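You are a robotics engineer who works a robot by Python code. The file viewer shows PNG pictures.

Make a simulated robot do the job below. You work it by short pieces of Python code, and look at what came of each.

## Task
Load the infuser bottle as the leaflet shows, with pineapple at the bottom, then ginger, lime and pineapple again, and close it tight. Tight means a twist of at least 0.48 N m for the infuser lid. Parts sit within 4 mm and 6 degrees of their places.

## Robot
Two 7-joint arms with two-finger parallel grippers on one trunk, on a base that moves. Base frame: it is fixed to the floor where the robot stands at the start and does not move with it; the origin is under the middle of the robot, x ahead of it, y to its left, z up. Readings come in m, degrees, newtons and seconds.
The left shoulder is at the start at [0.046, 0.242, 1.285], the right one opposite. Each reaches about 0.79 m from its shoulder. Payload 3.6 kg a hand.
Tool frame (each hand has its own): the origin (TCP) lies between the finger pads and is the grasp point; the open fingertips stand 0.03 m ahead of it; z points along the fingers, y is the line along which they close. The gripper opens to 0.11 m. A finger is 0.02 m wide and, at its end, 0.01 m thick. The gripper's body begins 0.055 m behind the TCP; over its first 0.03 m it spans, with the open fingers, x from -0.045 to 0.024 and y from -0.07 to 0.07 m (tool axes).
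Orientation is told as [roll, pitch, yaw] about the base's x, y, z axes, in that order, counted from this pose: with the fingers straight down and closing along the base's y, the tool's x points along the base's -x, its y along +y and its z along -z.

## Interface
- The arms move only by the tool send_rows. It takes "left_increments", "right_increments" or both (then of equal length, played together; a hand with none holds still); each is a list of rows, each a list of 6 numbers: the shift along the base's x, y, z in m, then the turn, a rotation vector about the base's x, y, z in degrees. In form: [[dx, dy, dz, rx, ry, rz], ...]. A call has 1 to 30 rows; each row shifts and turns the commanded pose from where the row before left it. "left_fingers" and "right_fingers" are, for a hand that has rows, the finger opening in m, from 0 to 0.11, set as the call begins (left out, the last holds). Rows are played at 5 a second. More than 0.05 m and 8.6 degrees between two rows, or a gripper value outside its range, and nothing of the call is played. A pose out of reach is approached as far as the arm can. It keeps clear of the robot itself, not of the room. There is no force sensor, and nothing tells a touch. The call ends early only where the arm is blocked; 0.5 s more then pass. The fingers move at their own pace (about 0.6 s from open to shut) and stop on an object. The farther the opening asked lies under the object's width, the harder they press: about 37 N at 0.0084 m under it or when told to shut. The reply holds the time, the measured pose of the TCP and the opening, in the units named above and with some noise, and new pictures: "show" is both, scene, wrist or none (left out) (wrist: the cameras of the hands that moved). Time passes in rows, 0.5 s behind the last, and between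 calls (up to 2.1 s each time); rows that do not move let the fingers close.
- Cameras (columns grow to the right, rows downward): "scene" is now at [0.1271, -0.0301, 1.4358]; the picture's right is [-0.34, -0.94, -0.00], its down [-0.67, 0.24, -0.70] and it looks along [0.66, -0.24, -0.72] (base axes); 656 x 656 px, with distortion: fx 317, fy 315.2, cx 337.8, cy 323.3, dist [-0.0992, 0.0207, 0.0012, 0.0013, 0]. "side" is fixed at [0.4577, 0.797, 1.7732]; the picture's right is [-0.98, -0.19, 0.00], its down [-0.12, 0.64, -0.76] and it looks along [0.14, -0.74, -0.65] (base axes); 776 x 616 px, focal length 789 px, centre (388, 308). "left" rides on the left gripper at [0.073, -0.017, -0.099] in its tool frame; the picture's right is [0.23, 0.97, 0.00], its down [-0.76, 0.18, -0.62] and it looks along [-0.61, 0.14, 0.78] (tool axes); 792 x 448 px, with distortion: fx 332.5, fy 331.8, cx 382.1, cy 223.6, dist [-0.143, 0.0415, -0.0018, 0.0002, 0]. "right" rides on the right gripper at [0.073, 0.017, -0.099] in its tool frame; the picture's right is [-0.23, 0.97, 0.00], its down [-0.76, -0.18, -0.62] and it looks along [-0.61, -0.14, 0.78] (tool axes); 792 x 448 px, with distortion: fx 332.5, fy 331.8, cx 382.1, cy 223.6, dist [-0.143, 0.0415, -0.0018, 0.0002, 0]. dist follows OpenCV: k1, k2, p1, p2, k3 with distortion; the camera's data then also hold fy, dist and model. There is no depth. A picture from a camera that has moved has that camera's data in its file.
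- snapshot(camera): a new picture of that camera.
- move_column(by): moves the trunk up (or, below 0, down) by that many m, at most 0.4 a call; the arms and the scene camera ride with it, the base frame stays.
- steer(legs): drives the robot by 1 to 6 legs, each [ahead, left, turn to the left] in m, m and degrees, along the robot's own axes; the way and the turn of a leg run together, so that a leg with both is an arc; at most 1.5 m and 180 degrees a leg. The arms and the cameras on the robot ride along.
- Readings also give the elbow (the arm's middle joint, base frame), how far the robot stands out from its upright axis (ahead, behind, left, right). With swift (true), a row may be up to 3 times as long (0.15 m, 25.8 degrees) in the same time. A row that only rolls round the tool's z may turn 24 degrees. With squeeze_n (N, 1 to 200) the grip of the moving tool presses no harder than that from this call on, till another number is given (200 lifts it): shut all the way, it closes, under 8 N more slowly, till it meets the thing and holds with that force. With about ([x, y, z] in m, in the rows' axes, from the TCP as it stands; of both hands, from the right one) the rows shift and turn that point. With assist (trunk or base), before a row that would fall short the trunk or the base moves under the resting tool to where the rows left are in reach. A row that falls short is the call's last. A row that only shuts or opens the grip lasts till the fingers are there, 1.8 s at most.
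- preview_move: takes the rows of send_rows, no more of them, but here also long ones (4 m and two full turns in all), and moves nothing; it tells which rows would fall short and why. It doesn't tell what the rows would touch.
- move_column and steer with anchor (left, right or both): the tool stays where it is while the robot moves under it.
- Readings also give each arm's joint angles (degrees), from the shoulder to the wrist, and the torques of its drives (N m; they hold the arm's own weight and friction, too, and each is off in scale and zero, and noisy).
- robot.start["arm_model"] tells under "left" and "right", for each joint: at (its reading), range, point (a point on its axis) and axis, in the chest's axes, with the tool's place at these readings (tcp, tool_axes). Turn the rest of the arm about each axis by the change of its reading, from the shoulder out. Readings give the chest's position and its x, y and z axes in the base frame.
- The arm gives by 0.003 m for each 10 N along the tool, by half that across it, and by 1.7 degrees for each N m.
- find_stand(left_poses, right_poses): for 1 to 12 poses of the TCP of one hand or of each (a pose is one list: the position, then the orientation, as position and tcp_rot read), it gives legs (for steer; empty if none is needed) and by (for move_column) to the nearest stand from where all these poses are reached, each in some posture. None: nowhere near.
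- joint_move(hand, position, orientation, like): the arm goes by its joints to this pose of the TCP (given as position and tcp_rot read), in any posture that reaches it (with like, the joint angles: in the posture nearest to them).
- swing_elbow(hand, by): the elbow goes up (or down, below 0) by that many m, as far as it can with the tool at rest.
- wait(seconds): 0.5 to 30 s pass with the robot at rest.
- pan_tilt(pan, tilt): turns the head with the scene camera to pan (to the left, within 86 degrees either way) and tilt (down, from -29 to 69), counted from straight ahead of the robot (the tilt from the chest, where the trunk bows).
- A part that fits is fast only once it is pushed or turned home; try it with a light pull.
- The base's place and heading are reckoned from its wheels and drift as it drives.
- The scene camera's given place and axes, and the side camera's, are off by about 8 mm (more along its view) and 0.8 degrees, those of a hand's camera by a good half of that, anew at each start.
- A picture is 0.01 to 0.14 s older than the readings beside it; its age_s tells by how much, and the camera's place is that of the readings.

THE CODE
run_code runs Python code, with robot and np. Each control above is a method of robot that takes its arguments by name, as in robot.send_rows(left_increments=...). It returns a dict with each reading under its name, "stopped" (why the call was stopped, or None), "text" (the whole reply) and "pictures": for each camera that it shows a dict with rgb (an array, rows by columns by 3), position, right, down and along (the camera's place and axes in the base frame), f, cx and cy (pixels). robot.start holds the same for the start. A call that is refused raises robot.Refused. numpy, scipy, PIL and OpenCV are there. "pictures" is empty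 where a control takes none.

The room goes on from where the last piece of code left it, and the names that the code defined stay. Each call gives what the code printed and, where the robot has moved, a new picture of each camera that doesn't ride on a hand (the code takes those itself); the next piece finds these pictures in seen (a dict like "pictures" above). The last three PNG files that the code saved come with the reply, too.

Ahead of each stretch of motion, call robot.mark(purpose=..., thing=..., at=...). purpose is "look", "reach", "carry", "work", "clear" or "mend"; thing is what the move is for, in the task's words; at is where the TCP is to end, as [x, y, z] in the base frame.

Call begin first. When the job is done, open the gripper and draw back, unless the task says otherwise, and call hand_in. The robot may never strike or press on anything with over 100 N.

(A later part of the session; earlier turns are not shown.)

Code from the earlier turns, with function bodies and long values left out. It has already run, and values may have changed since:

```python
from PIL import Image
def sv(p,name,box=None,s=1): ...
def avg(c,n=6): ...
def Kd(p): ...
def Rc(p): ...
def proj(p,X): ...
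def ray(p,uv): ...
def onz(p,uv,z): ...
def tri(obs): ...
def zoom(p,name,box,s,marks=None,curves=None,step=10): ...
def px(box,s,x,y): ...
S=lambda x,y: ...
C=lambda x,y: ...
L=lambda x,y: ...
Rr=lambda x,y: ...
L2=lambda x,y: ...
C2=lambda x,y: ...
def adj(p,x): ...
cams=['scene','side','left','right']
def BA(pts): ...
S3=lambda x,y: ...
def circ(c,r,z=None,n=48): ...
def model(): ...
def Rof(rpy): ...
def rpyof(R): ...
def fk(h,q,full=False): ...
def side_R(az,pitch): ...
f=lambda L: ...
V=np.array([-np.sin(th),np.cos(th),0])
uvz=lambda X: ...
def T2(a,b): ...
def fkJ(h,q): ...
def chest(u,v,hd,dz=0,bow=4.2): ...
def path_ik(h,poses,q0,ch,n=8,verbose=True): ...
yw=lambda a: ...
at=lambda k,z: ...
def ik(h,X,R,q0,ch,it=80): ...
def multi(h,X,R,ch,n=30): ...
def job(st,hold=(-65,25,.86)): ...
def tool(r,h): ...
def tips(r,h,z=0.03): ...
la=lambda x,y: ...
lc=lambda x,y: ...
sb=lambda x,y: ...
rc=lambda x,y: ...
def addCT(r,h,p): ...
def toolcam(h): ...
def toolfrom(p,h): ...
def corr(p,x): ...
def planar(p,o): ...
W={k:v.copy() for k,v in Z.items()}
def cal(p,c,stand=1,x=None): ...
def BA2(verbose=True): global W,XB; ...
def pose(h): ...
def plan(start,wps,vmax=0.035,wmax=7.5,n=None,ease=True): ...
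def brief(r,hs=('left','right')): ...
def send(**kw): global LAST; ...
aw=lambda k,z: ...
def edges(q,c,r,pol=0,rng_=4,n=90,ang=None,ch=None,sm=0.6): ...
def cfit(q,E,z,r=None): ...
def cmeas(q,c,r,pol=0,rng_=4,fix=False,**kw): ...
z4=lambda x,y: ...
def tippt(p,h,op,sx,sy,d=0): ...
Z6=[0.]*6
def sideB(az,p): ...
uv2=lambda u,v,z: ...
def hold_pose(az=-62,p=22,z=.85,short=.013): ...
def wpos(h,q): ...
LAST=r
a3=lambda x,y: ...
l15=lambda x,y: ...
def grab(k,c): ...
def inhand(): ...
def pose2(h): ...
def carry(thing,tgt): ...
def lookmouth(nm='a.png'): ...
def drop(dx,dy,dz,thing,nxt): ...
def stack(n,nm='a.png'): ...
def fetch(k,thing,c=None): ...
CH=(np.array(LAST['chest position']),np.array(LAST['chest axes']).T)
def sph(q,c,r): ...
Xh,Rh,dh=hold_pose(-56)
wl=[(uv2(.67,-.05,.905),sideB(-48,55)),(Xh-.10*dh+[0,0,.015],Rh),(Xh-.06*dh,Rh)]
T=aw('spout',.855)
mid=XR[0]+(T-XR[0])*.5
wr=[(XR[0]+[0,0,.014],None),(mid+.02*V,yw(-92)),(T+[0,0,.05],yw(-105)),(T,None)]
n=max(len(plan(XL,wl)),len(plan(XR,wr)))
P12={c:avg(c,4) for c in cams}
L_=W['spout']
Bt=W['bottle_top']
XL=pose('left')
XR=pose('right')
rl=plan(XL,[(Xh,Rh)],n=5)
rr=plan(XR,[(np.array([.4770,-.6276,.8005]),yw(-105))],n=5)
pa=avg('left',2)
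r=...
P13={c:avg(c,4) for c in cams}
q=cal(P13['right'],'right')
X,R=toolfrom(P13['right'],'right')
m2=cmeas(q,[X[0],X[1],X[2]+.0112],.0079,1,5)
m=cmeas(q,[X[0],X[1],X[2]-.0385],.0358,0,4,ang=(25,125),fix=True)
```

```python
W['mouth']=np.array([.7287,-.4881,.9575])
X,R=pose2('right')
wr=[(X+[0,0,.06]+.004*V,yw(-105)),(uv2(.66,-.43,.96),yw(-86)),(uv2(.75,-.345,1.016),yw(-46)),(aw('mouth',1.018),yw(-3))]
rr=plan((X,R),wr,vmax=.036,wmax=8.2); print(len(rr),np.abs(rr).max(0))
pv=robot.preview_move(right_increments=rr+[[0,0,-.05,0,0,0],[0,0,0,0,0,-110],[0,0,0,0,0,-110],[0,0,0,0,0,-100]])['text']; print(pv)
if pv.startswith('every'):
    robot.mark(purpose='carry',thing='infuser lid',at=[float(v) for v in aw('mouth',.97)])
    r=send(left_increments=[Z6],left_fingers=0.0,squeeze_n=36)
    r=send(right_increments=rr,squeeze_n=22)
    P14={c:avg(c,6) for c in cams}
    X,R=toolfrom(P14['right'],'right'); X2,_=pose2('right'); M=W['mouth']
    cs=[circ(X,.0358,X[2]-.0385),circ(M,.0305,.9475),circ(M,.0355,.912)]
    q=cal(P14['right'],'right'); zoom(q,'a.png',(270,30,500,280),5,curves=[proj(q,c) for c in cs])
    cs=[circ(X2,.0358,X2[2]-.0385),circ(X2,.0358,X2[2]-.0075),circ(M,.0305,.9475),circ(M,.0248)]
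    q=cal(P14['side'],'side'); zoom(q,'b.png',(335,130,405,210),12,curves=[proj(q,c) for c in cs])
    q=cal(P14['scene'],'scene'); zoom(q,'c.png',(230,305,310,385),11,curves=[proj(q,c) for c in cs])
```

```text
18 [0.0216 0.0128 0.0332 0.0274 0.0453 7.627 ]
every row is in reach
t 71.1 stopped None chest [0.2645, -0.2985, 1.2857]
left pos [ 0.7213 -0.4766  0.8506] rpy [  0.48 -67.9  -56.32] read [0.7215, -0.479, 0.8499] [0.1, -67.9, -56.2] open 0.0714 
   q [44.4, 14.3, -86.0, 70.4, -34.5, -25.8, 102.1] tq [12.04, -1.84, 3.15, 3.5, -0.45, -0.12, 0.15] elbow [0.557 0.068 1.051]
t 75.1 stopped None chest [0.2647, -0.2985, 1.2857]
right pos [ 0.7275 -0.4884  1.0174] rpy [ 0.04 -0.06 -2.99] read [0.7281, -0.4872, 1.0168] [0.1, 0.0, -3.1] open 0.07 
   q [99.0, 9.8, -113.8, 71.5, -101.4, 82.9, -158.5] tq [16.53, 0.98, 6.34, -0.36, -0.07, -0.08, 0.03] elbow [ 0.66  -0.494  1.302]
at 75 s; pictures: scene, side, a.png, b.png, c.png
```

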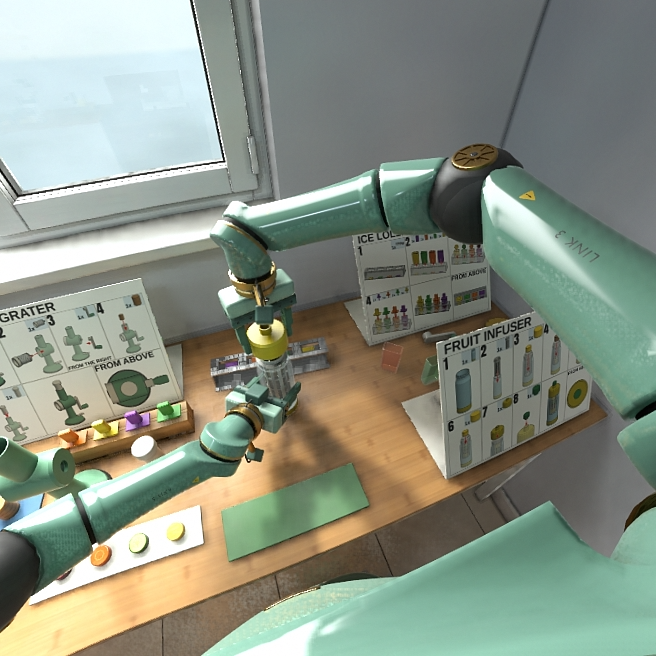

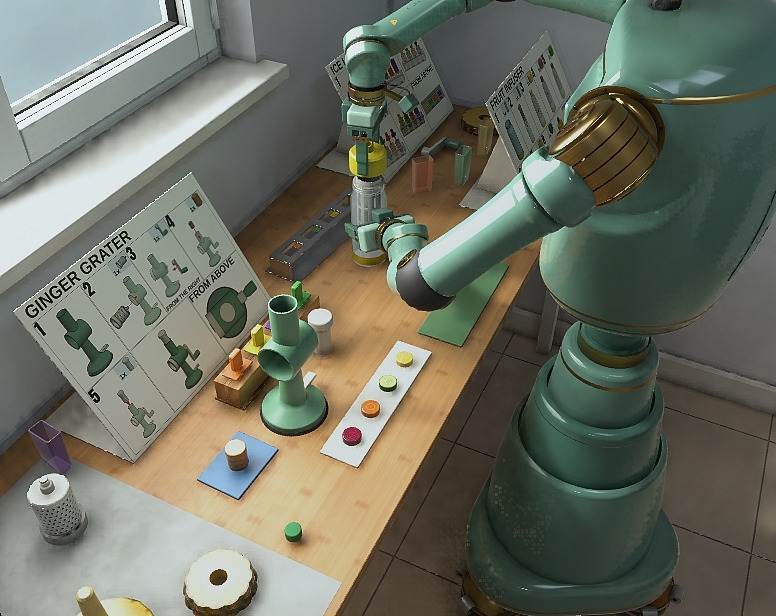

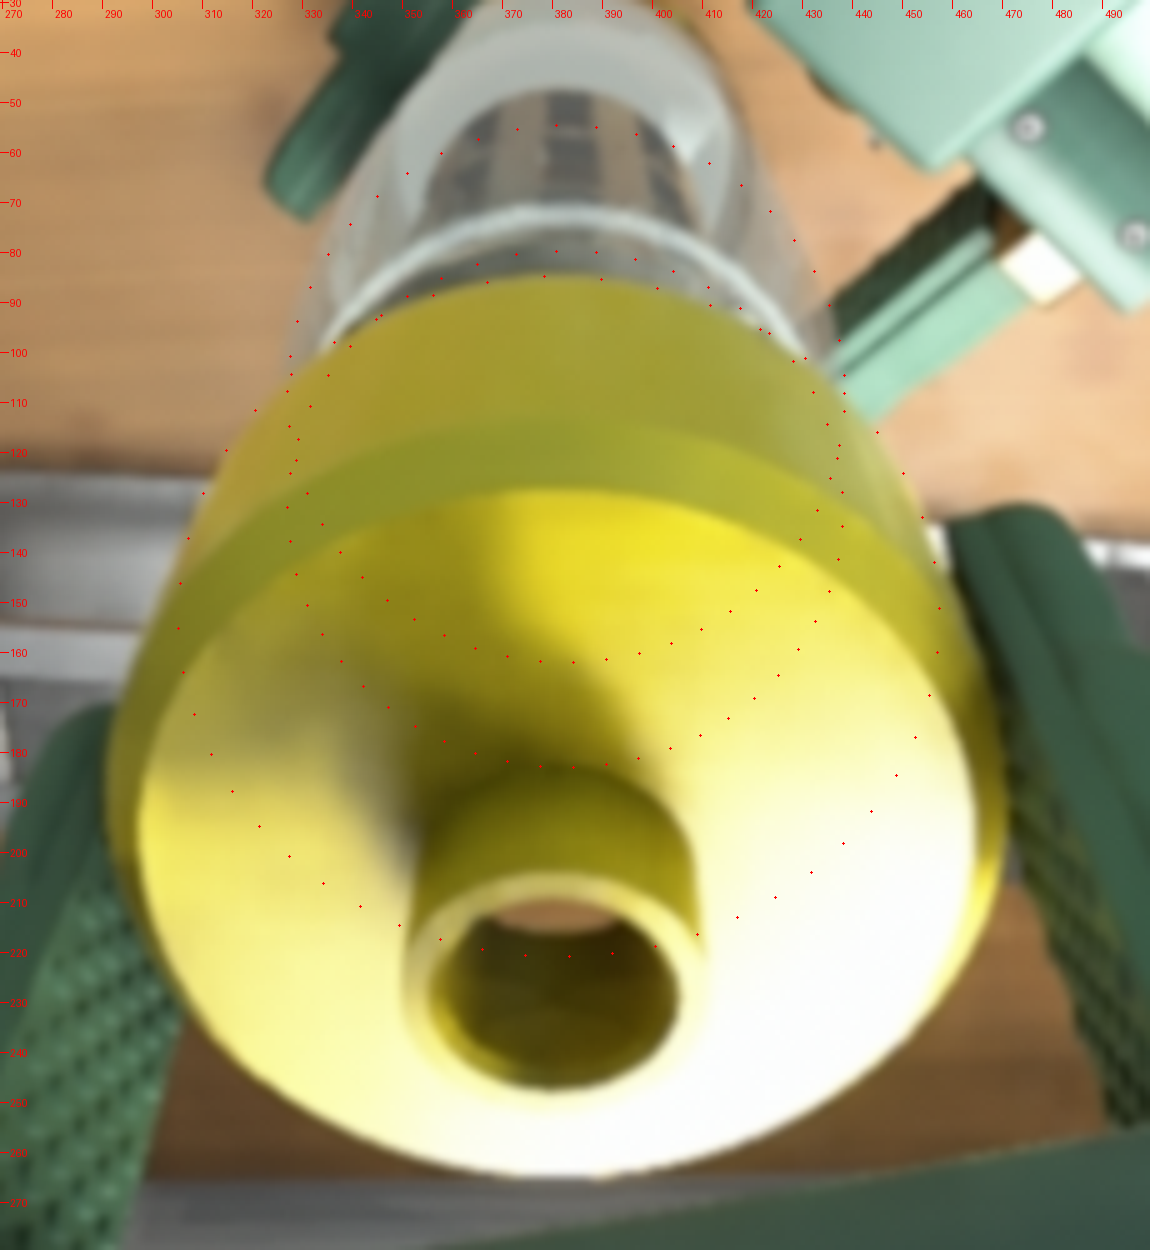

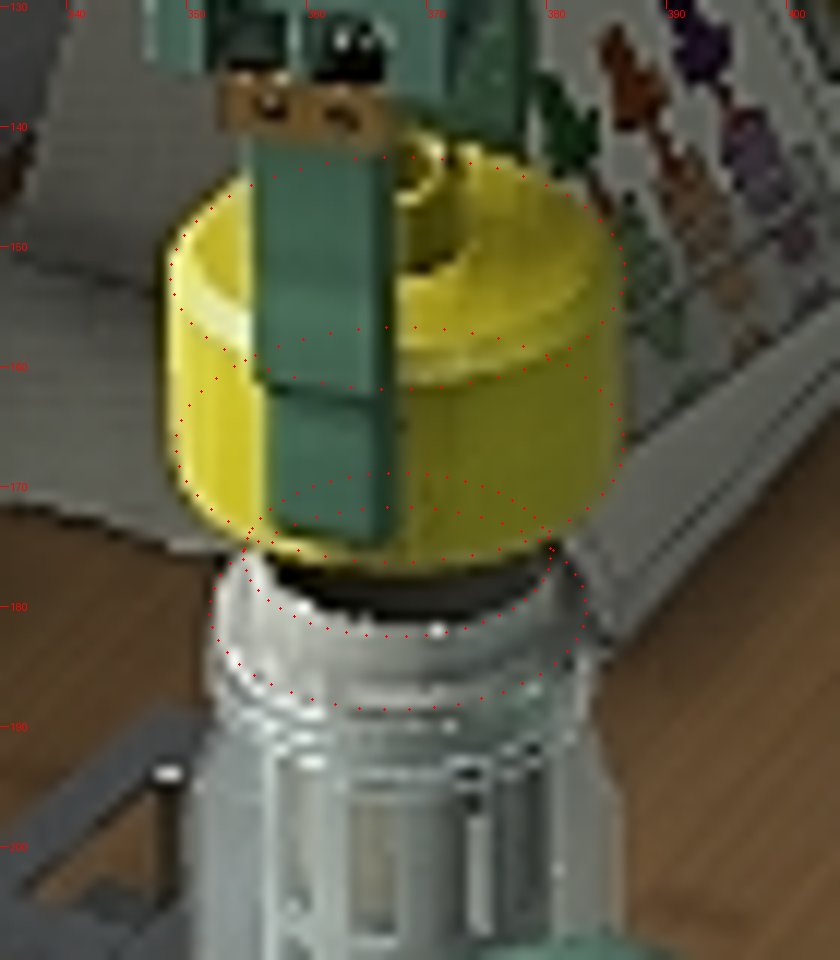

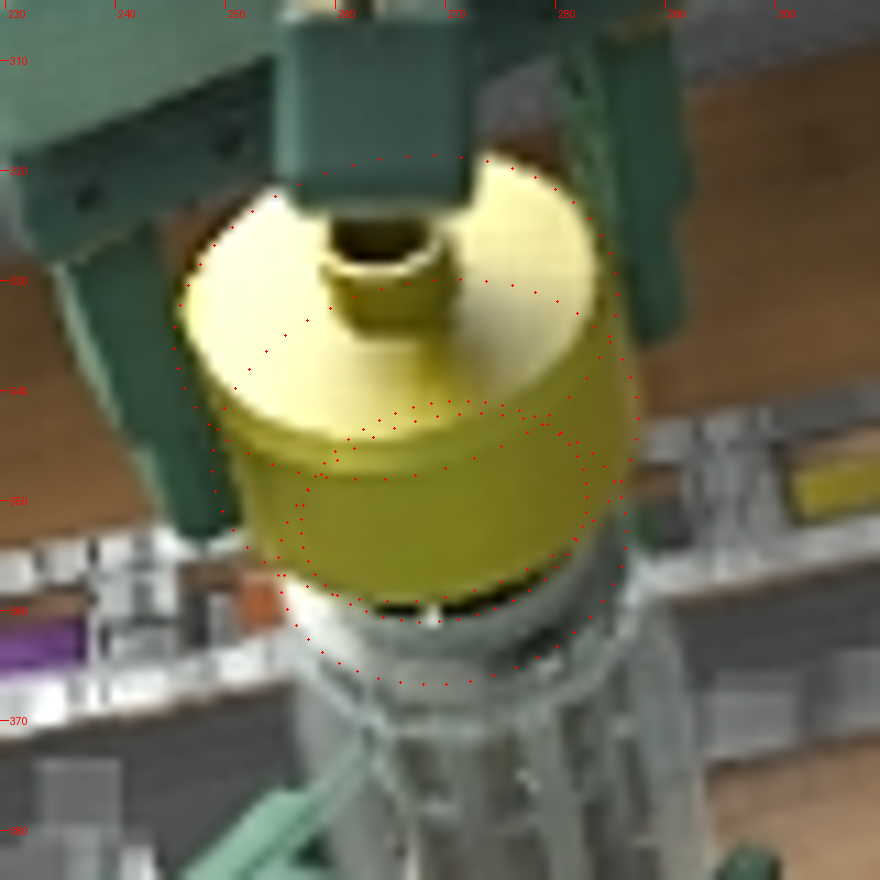

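```python
rows=[[.0006,0,-.008,0,0,0],[0,0,-.012,0,0,0],[0,0,-.009,0,0,0],[0,0,-.005,0,0,0],[0,0,-.004,0,0,0],[0,0,-.003,0,0,0]]
r=send(right_increments=rows); print(r['left_position'],r['left_joint torques'])
def lidlook(nm='a.png',extra=[]):
    ims=[]; X2,_=pose2('right')
    cs=[circ(X2,.0358,X2[2]-.0385),circ(X2,.0358,X2[2]-.0075)]+extra
    for c,box,s in [('side',(338,145,400,215),11),('scene',(240,320,302,390),11)]:
        q=cal(avg(c,5),c); zoom(q,nm,box,s,curves=[proj(q,k) for k in cs]); ims.append(np.array(Image.open(nm)))
    Image.fromarray(np.hstack(ims)).save(nm)
def lidhand(nm='b.png'):
    p=avg('right',3); q=cal(p,'right'); X,R=toolfrom(p,'right'); y=rpyof(R)[2]
    m2=cmeas(q,[X[0],X[1],X[2]+.0112],.0079,1,4); print('spout in tool',R.T@(m2[0]-X))
    zoom(q,nm,(270,30,500,280),3,curves=[proj(q,c) for c in [circ(X,.0358,X[2]-.0385),circ(m2[0],.0079)]]); return p
lidlook(); p=lidhand()
```

```text
t 76.8 stopped None chest [0.2646, -0.2985, 1.2857]
right pos [ 0.7274 -0.4868  0.975 ] rpy [-0.13  0.07 -2.64] read [0.7275, -0.4856, 0.9766] [-0.2, 0.0, -2.8] open 0.07 
   q [94.4, 8.3, -115.0, 68.3, -102.7, 79.4, -158.2] tq [15.81, 1.68, 6.01, -0.41, 0.0, -0.17, -0.04] elbow [ 0.663 -0.484  1.277]
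[0.7209, -0.4774, 0.8497] [12.19, -1.01, 2.59, 2.92, -0.44, -0.33, 0.08]
  c [ 0.7276 -0.4869  0.9862] r 0.0088 res 0.04 mm n 90 uv [380.28 229.61]
spout in tool [-0.0001 -0.0001 -0.0112]
at 77 s; pictures: scene, side, a.png, b.png
```

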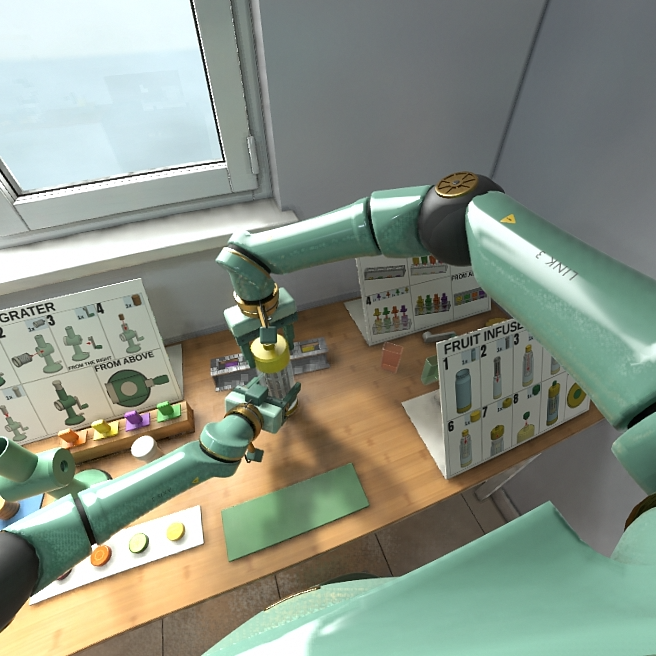

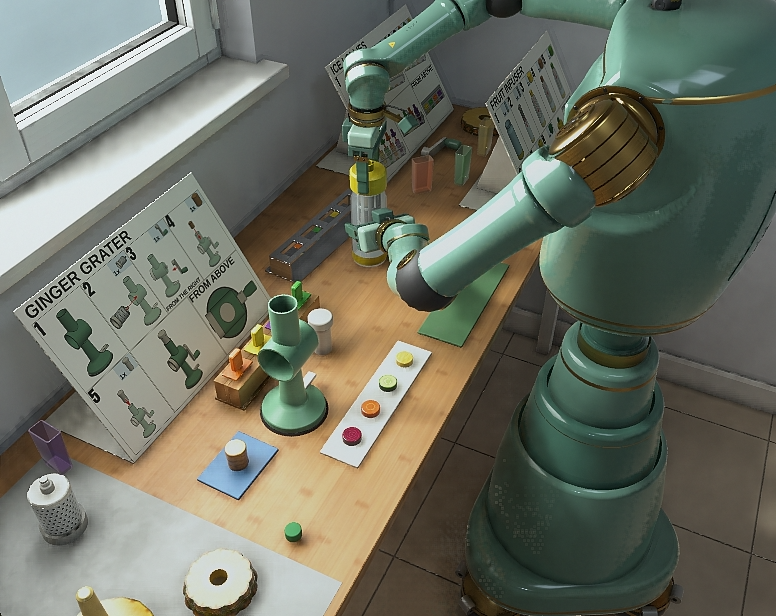

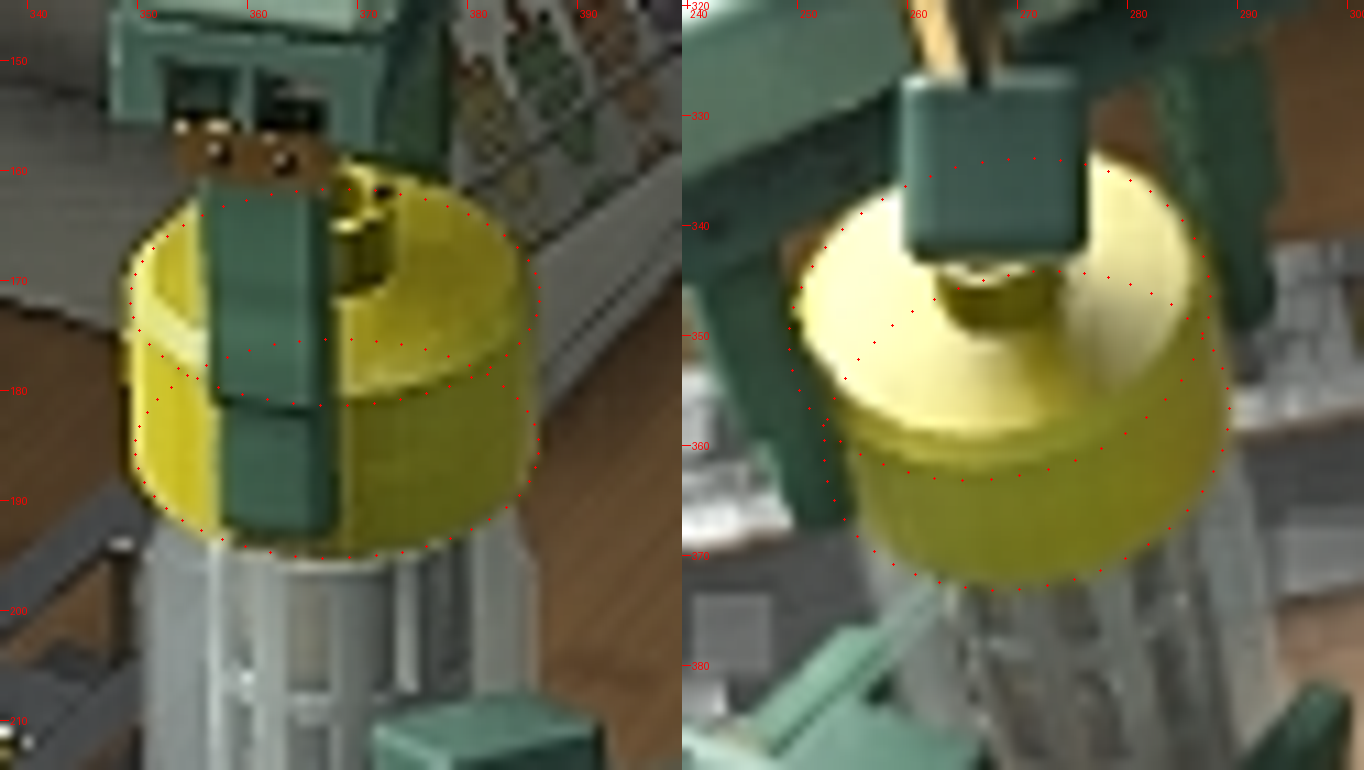

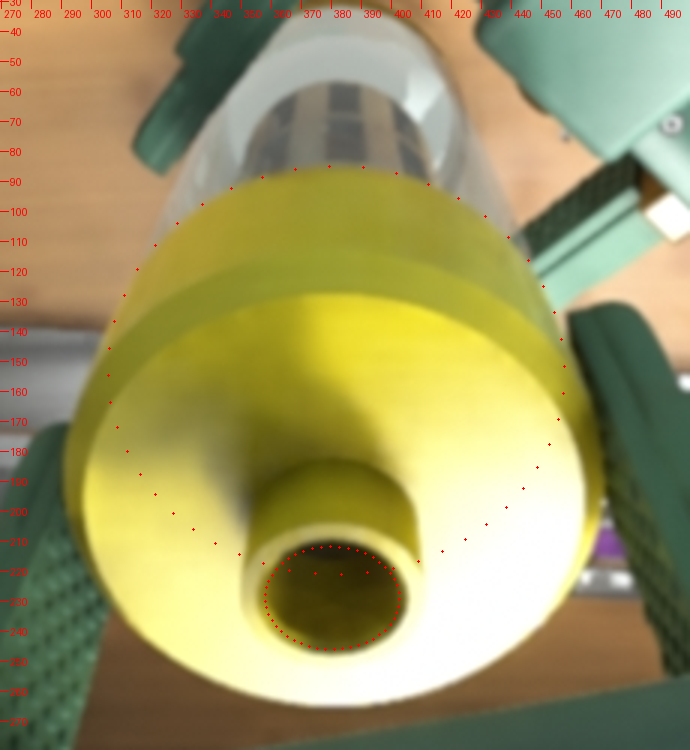

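```python
r=send(right_increments=[[.0003,-.0007,-.0025,0,0,0],[0,0,-.002,0,0,0]]); print(r['left_position'],r['left_joint torques'])
```

```text
t 77.3 stopped None chest [0.264, -0.2982, 1.2858]
right pos [ 0.7286 -0.4884  0.9744] rpy [-0.09 -0.01 -2.55] read [0.7277, -0.4871, 0.9746] [-0.1, 0.1, -2.8] open 0.07 
   q [94.0, 8.3, -115.0, 67.8, -102.6, 79.2, -158.6] tq [13.47, 0.65, 4.88, -0.8, -0.23, -0.5, 0.0] elbow [ 0.661 -0.482  1.272]
[0.7212, -0.4776, 0.8496] [12.29, -1.86, 2.51, 3.66, -0.55, -0.19, 0.08]
at 77 s; pictures: scene, side
```

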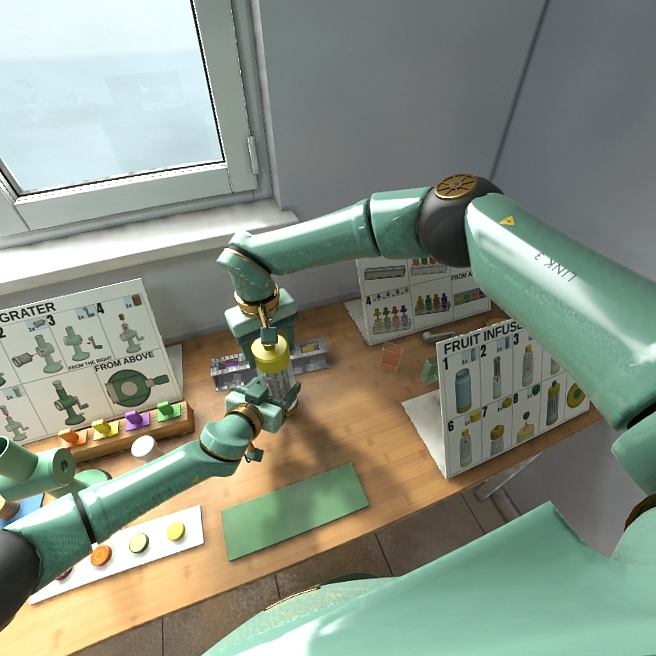

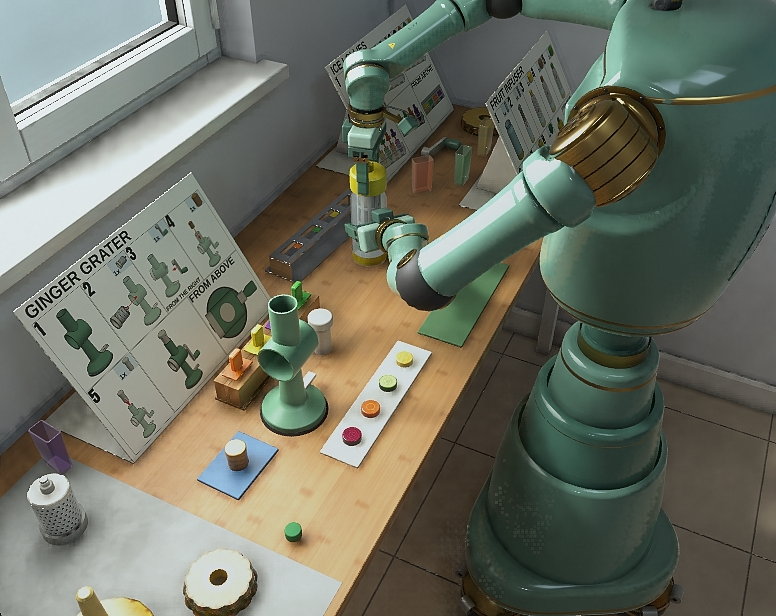

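```python
robot.mark(purpose='work',thing='infuser lid',at=[.728,-.4878,.970])
LOG=[]; YC=-3.0
def turn(steps,dz=0):
    global YC
    r=send(right_increments=[[0,0,dz/len(steps),0,0,-float(s)] for s in steps]); YC-=sum(steps)
    y=r['right_tcp_rot'][2]; lag=((y-YC+180)%360)-180
    print('cmd yaw',YC,'lag %.2f'%lag,'j7 tq',r['right_joint torques'][6],'| left',r['left_position'],r['left_tcp_rot'],r['left_opening'],r['left_joint torques']); LOG.append((YC,lag,r['right_position'][2],r['right_joint torques'])); return r
PL0=avg('left',3)
r=turn([8,14,18,18,18,18,18,18,18,16,10,6])
lidlook(); p=lidhand(); PL1=avg('left',3)
Image.fromarray(np.vstack([PL0['rgb'][0:320,200:600],PL1['rgb'][0:320,200:600]])).resize((800,1280)).save('c.png')
```

```text
t 80.1 stopped None chest [0.2647, -0.2985, 1.2858]
right pos [ 0.7292 -0.4888  0.9733] rpy [  0.02  -0.   177.16] read [0.7288, -0.4875, 0.972] [0.0, 0.0, 177.1] open 0.07 
   q [87.8, 10.5, -104.0, 67.9, -115.9, 87.5, 19.3] tq [16.09, 1.31, 5.51, 0.44, -0.28, -0.3, 0.07] elbow [ 0.656 -0.496  1.246]
cmd yaw -183.0 lag 0.10 j7 tq 0.07 | left [0.7219, -0.4784, 0.8498] [-0.1, -67.8, -56.1] 0.0713 [12.0, -1.2, 3.26, 3.91, -0.56, -0.02, 0.2]
  c [ 0.7302 -0.4891  0.9845] r 0.0078 res 0.08 mm n 77 uv [380.4  226.96]
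spout in tool [ 0.001   0.0002 -0.0112]
at 80 s; pictures: scene, side, a.png, b.png, c.png
```

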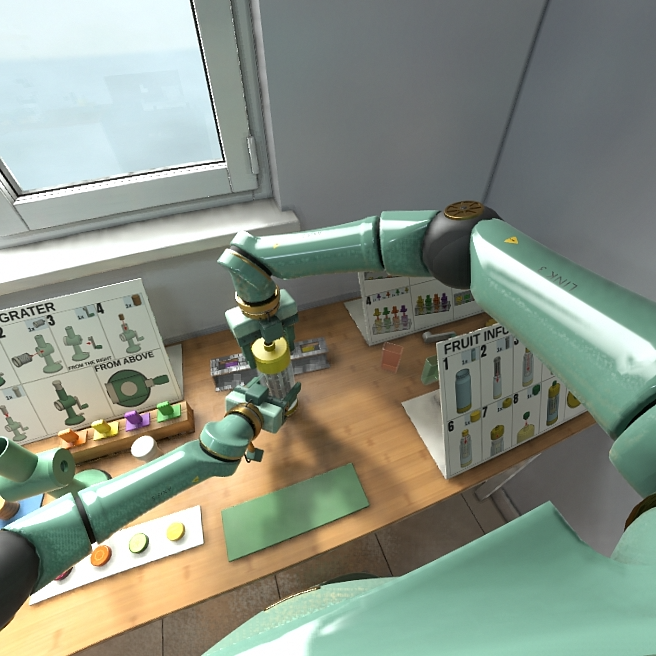

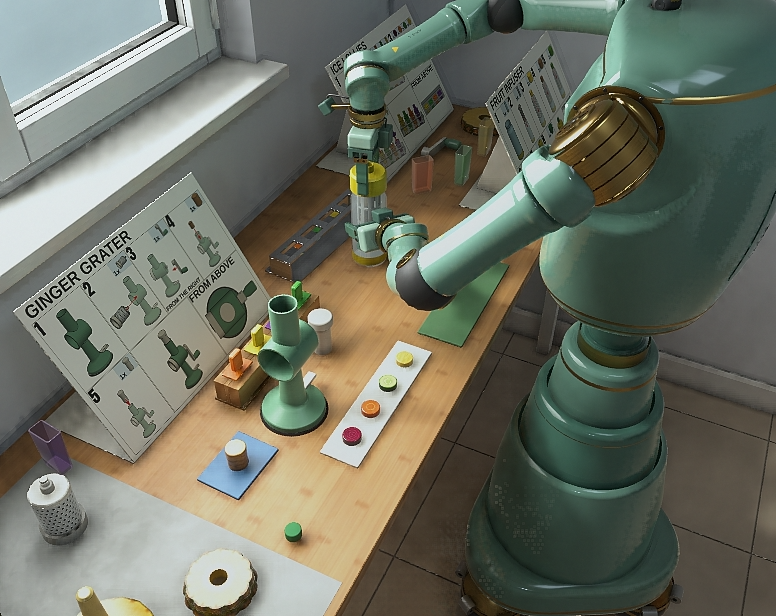

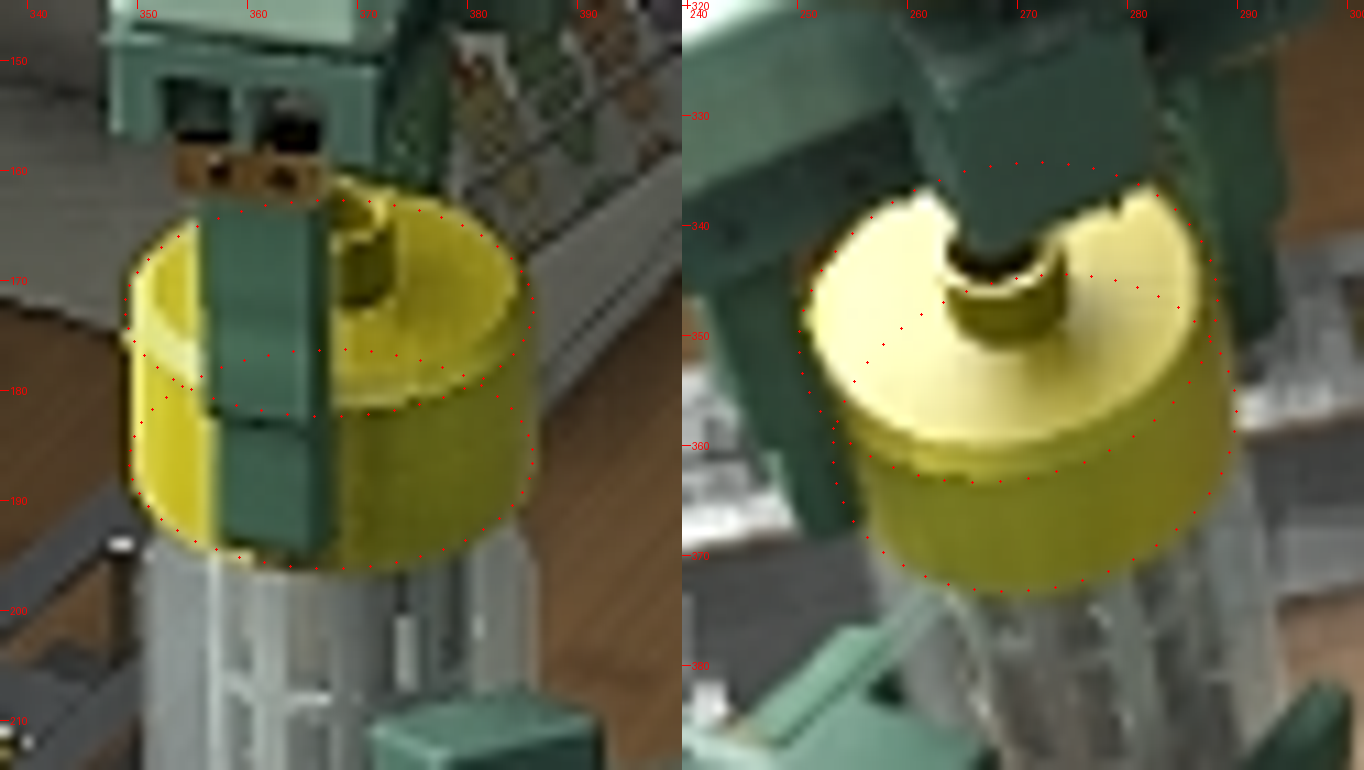

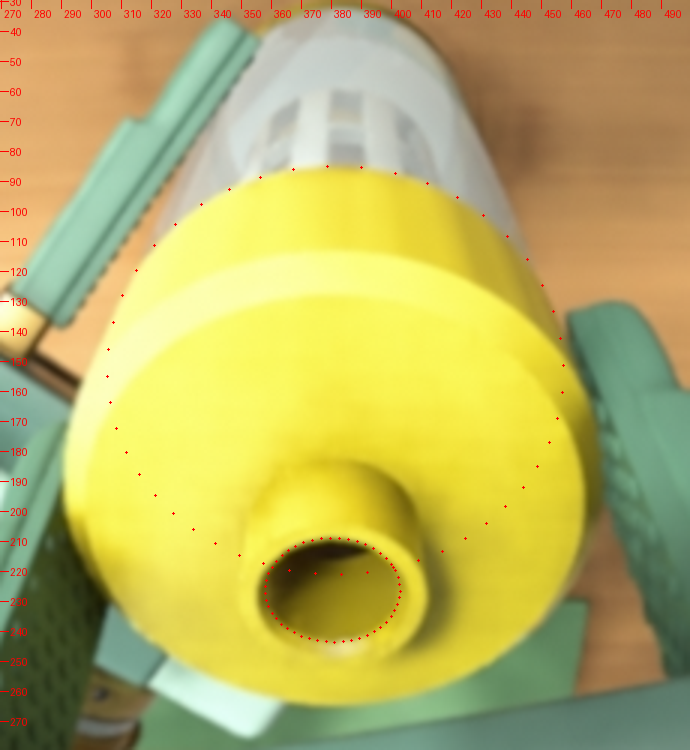

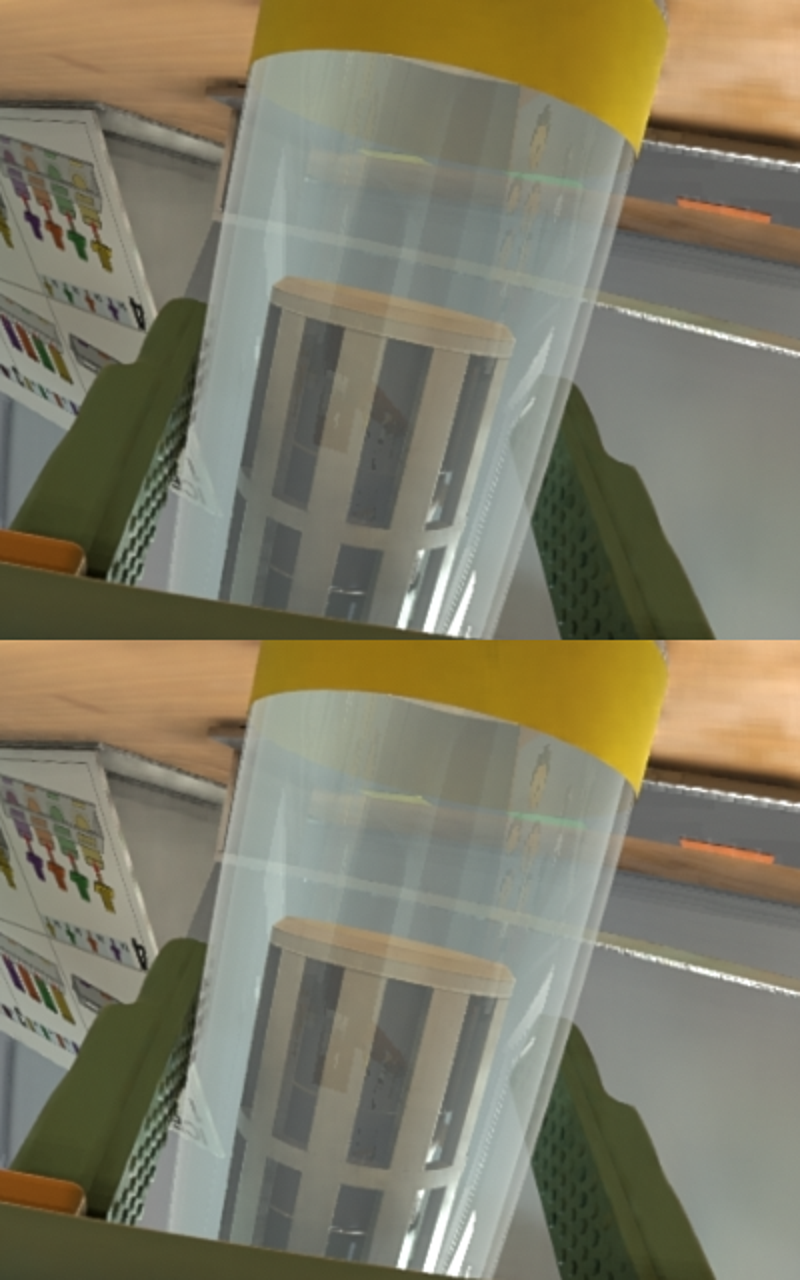

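```python
r=send(right_increments=[[0,0,-.0002,0,0,-float(s)] for s in [5,8,8.4,8.4,8.4,8.4,8.4,8.4,8.4,8,5]],squeeze_n=17); YC-=84.8
print(YC,((r['right_tcp_rot'][2]-YC+180)%360)-180)
while r['stopped'] is None and abs(r['right_joint torques'][6])<.22 and r['right_joint angles'][6]<148:
    r=turn([7,8,7],-.0002)
```

```text
t 82.6 stopped None chest [0.2645, -0.2984, 1.2857]
right pos [ 0.7285 -0.4883  0.972 ] rpy [ 0.12  0.33 92.07] read [0.7292, -0.4867, 0.9713] [0.1, 0.2, 91.9] open 0.07 
   q [83.0, 11.0, -95.8, 67.6, -125.8, 94.3, 101.2] tq [14.71, 0.45, 5.75, 1.41, -0.13, -0.29, 0.06] elbow [ 0.65  -0.499  1.224]
-267.8 -0.2999999999999545
t 83.5 stopped None chest [0.2644, -0.2985, 1.2857]
right pos [ 0.7277 -0.4884  0.9721] rpy [ 0.26  0.11 69.98] read [0.7295, -0.487, 0.971] [0.1, 0.2, 70.0] open 0.07 
   q [81.5, 11.1, -93.2, 67.3, -128.6, 96.3, 121.9] tq [14.65, 0.39, 5.68, 1.31, -0.41, -0.38, 0.08] elbow [ 0.651 -0.5    1.219]
cmd yaw -289.8 lag -0.20 j7 tq 0.08 | left [0.7221, -0.4782, 0.8499] [-0.5, -67.8, -55.7] 0.0713 [11.54, -2.47, 2.71, 4.16, -0.59, 0.08, 0.12]
t 84.5 stopped None chest [0.2643, -0.2985, 1.2858]
right pos [ 0.7284 -0.4889  0.9719] rpy [-0.02  0.18 48.21] read [0.7293, -0.4869, 0.9708] [0.0, 0.3, 48.1] open 0.07 
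   q [79.9, 11.1, -90.5, 67.3, -131.9, 98.4, 142.6] tq [15.14, 0.14, 5.31, 1.1, -0.37, -0.36, 0.13] elbow [ 0.649 -0.499  1.208]
cmd yaw -311.8 lag -0.10 j7 tq 0.13 | left [0.7221, -0.4781, 0.8499] [-0.5, -67.8, -55.7] 0.0713 [11.75, -2.68, 2.5, 4.25, -0.39, 0.04, 0.06]
t 85.4 stopped None chest [0.2643, -0.2983, 1.2858]
right pos [ 0.7277 -0.4879  0.9697] rpy [ 0.11  0.14 26.11] read [0.7285, -0.4869, 0.9695] [0.1, 0.3, 26.1] open 0.07 
   q [78.2, 11.1, -87.5, 67.1, -135.2, 100.7, 163.0] tq [14.5, 0.61, 5.61, 1.54, -0.39, -0.49, 0.09] elbow [ 0.649 -0.497  1.201]
cmd yaw -333.8 lag -0.10 j7 tq 0.09 | left [0.7222, -0.4783, 0.85] [-0.4, -67.6, -55.5] 0.0713 [11.77, -1.47, 1.83, 4.73, -0.47, 0.04, 0.05]
at 85 s; pictures: scene, side
```

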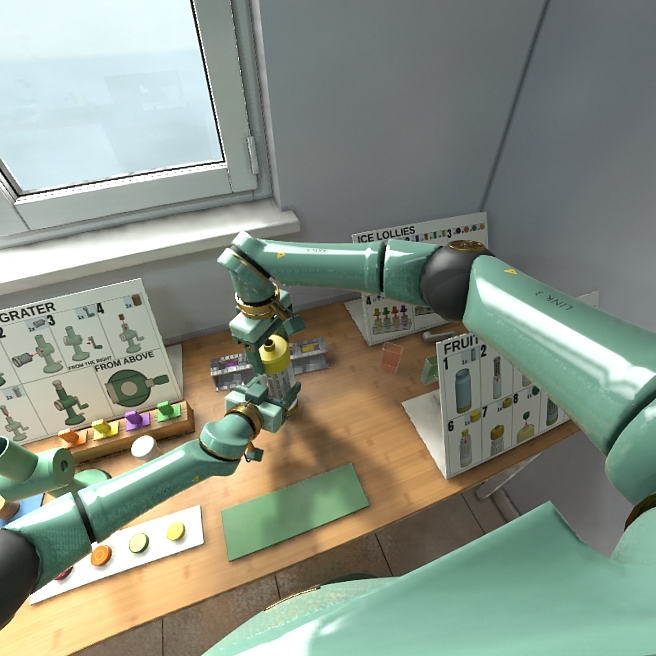

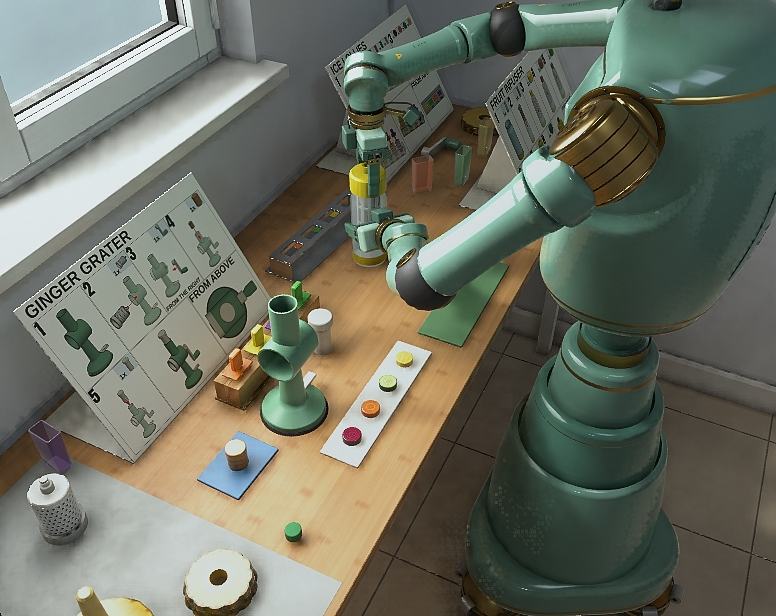

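```python
r=send(right_increments=[Z6]+[[0,0,0,0,0,float(s)] for s in [10,20,23.5,23.5,23.5,23.5,23.5,23.5,23.5,17.5,8]],right_fingers=0.088); YC+=220
p=lidhand(); X,R=toolfrom(p,'right'); q=cal(p,'right'); y=rpyof(R)[2]
m=cmeas(q,[X[0],X[1],X[2]-.0375],.0358,0,4,ang=(180+y-50,180+y+50),fix=True); print(m[0]-X)
lidlook()
```

```text
t 88.4 stopped None chest [0.2647, -0.2985, 1.2857]
right pos [ 0.7295 -0.4889  0.9679] rpy [   0.15   -0.16 -113.63] read [0.7294, -0.4872, 0.969] [0.1, -0.2, -113.8] open 0.0883 
   q [91.2, 9.0, -110.9, 67.3, -108.1, 82.0, -48.2] tq [16.71, 0.5, 6.04, 0.31, 0.0, -0.05, -0.02] elbow [ 0.657 -0.491  1.26 ]
  c [ 0.7283 -0.4888  0.9791] r 0.0079 res 0.08 mm n 86 uv [377.53 230.74]
spout in tool [-0.0004 -0.0012 -0.0112]
  c [ 0.7285 -0.4886  0.9304] r 0.0358 res 0.05 mm n 90 uv [378.84 163.27]
[-0.0011  0.0003 -0.0375]
at 88 s; pictures: scene, side, b.png, a.png
```

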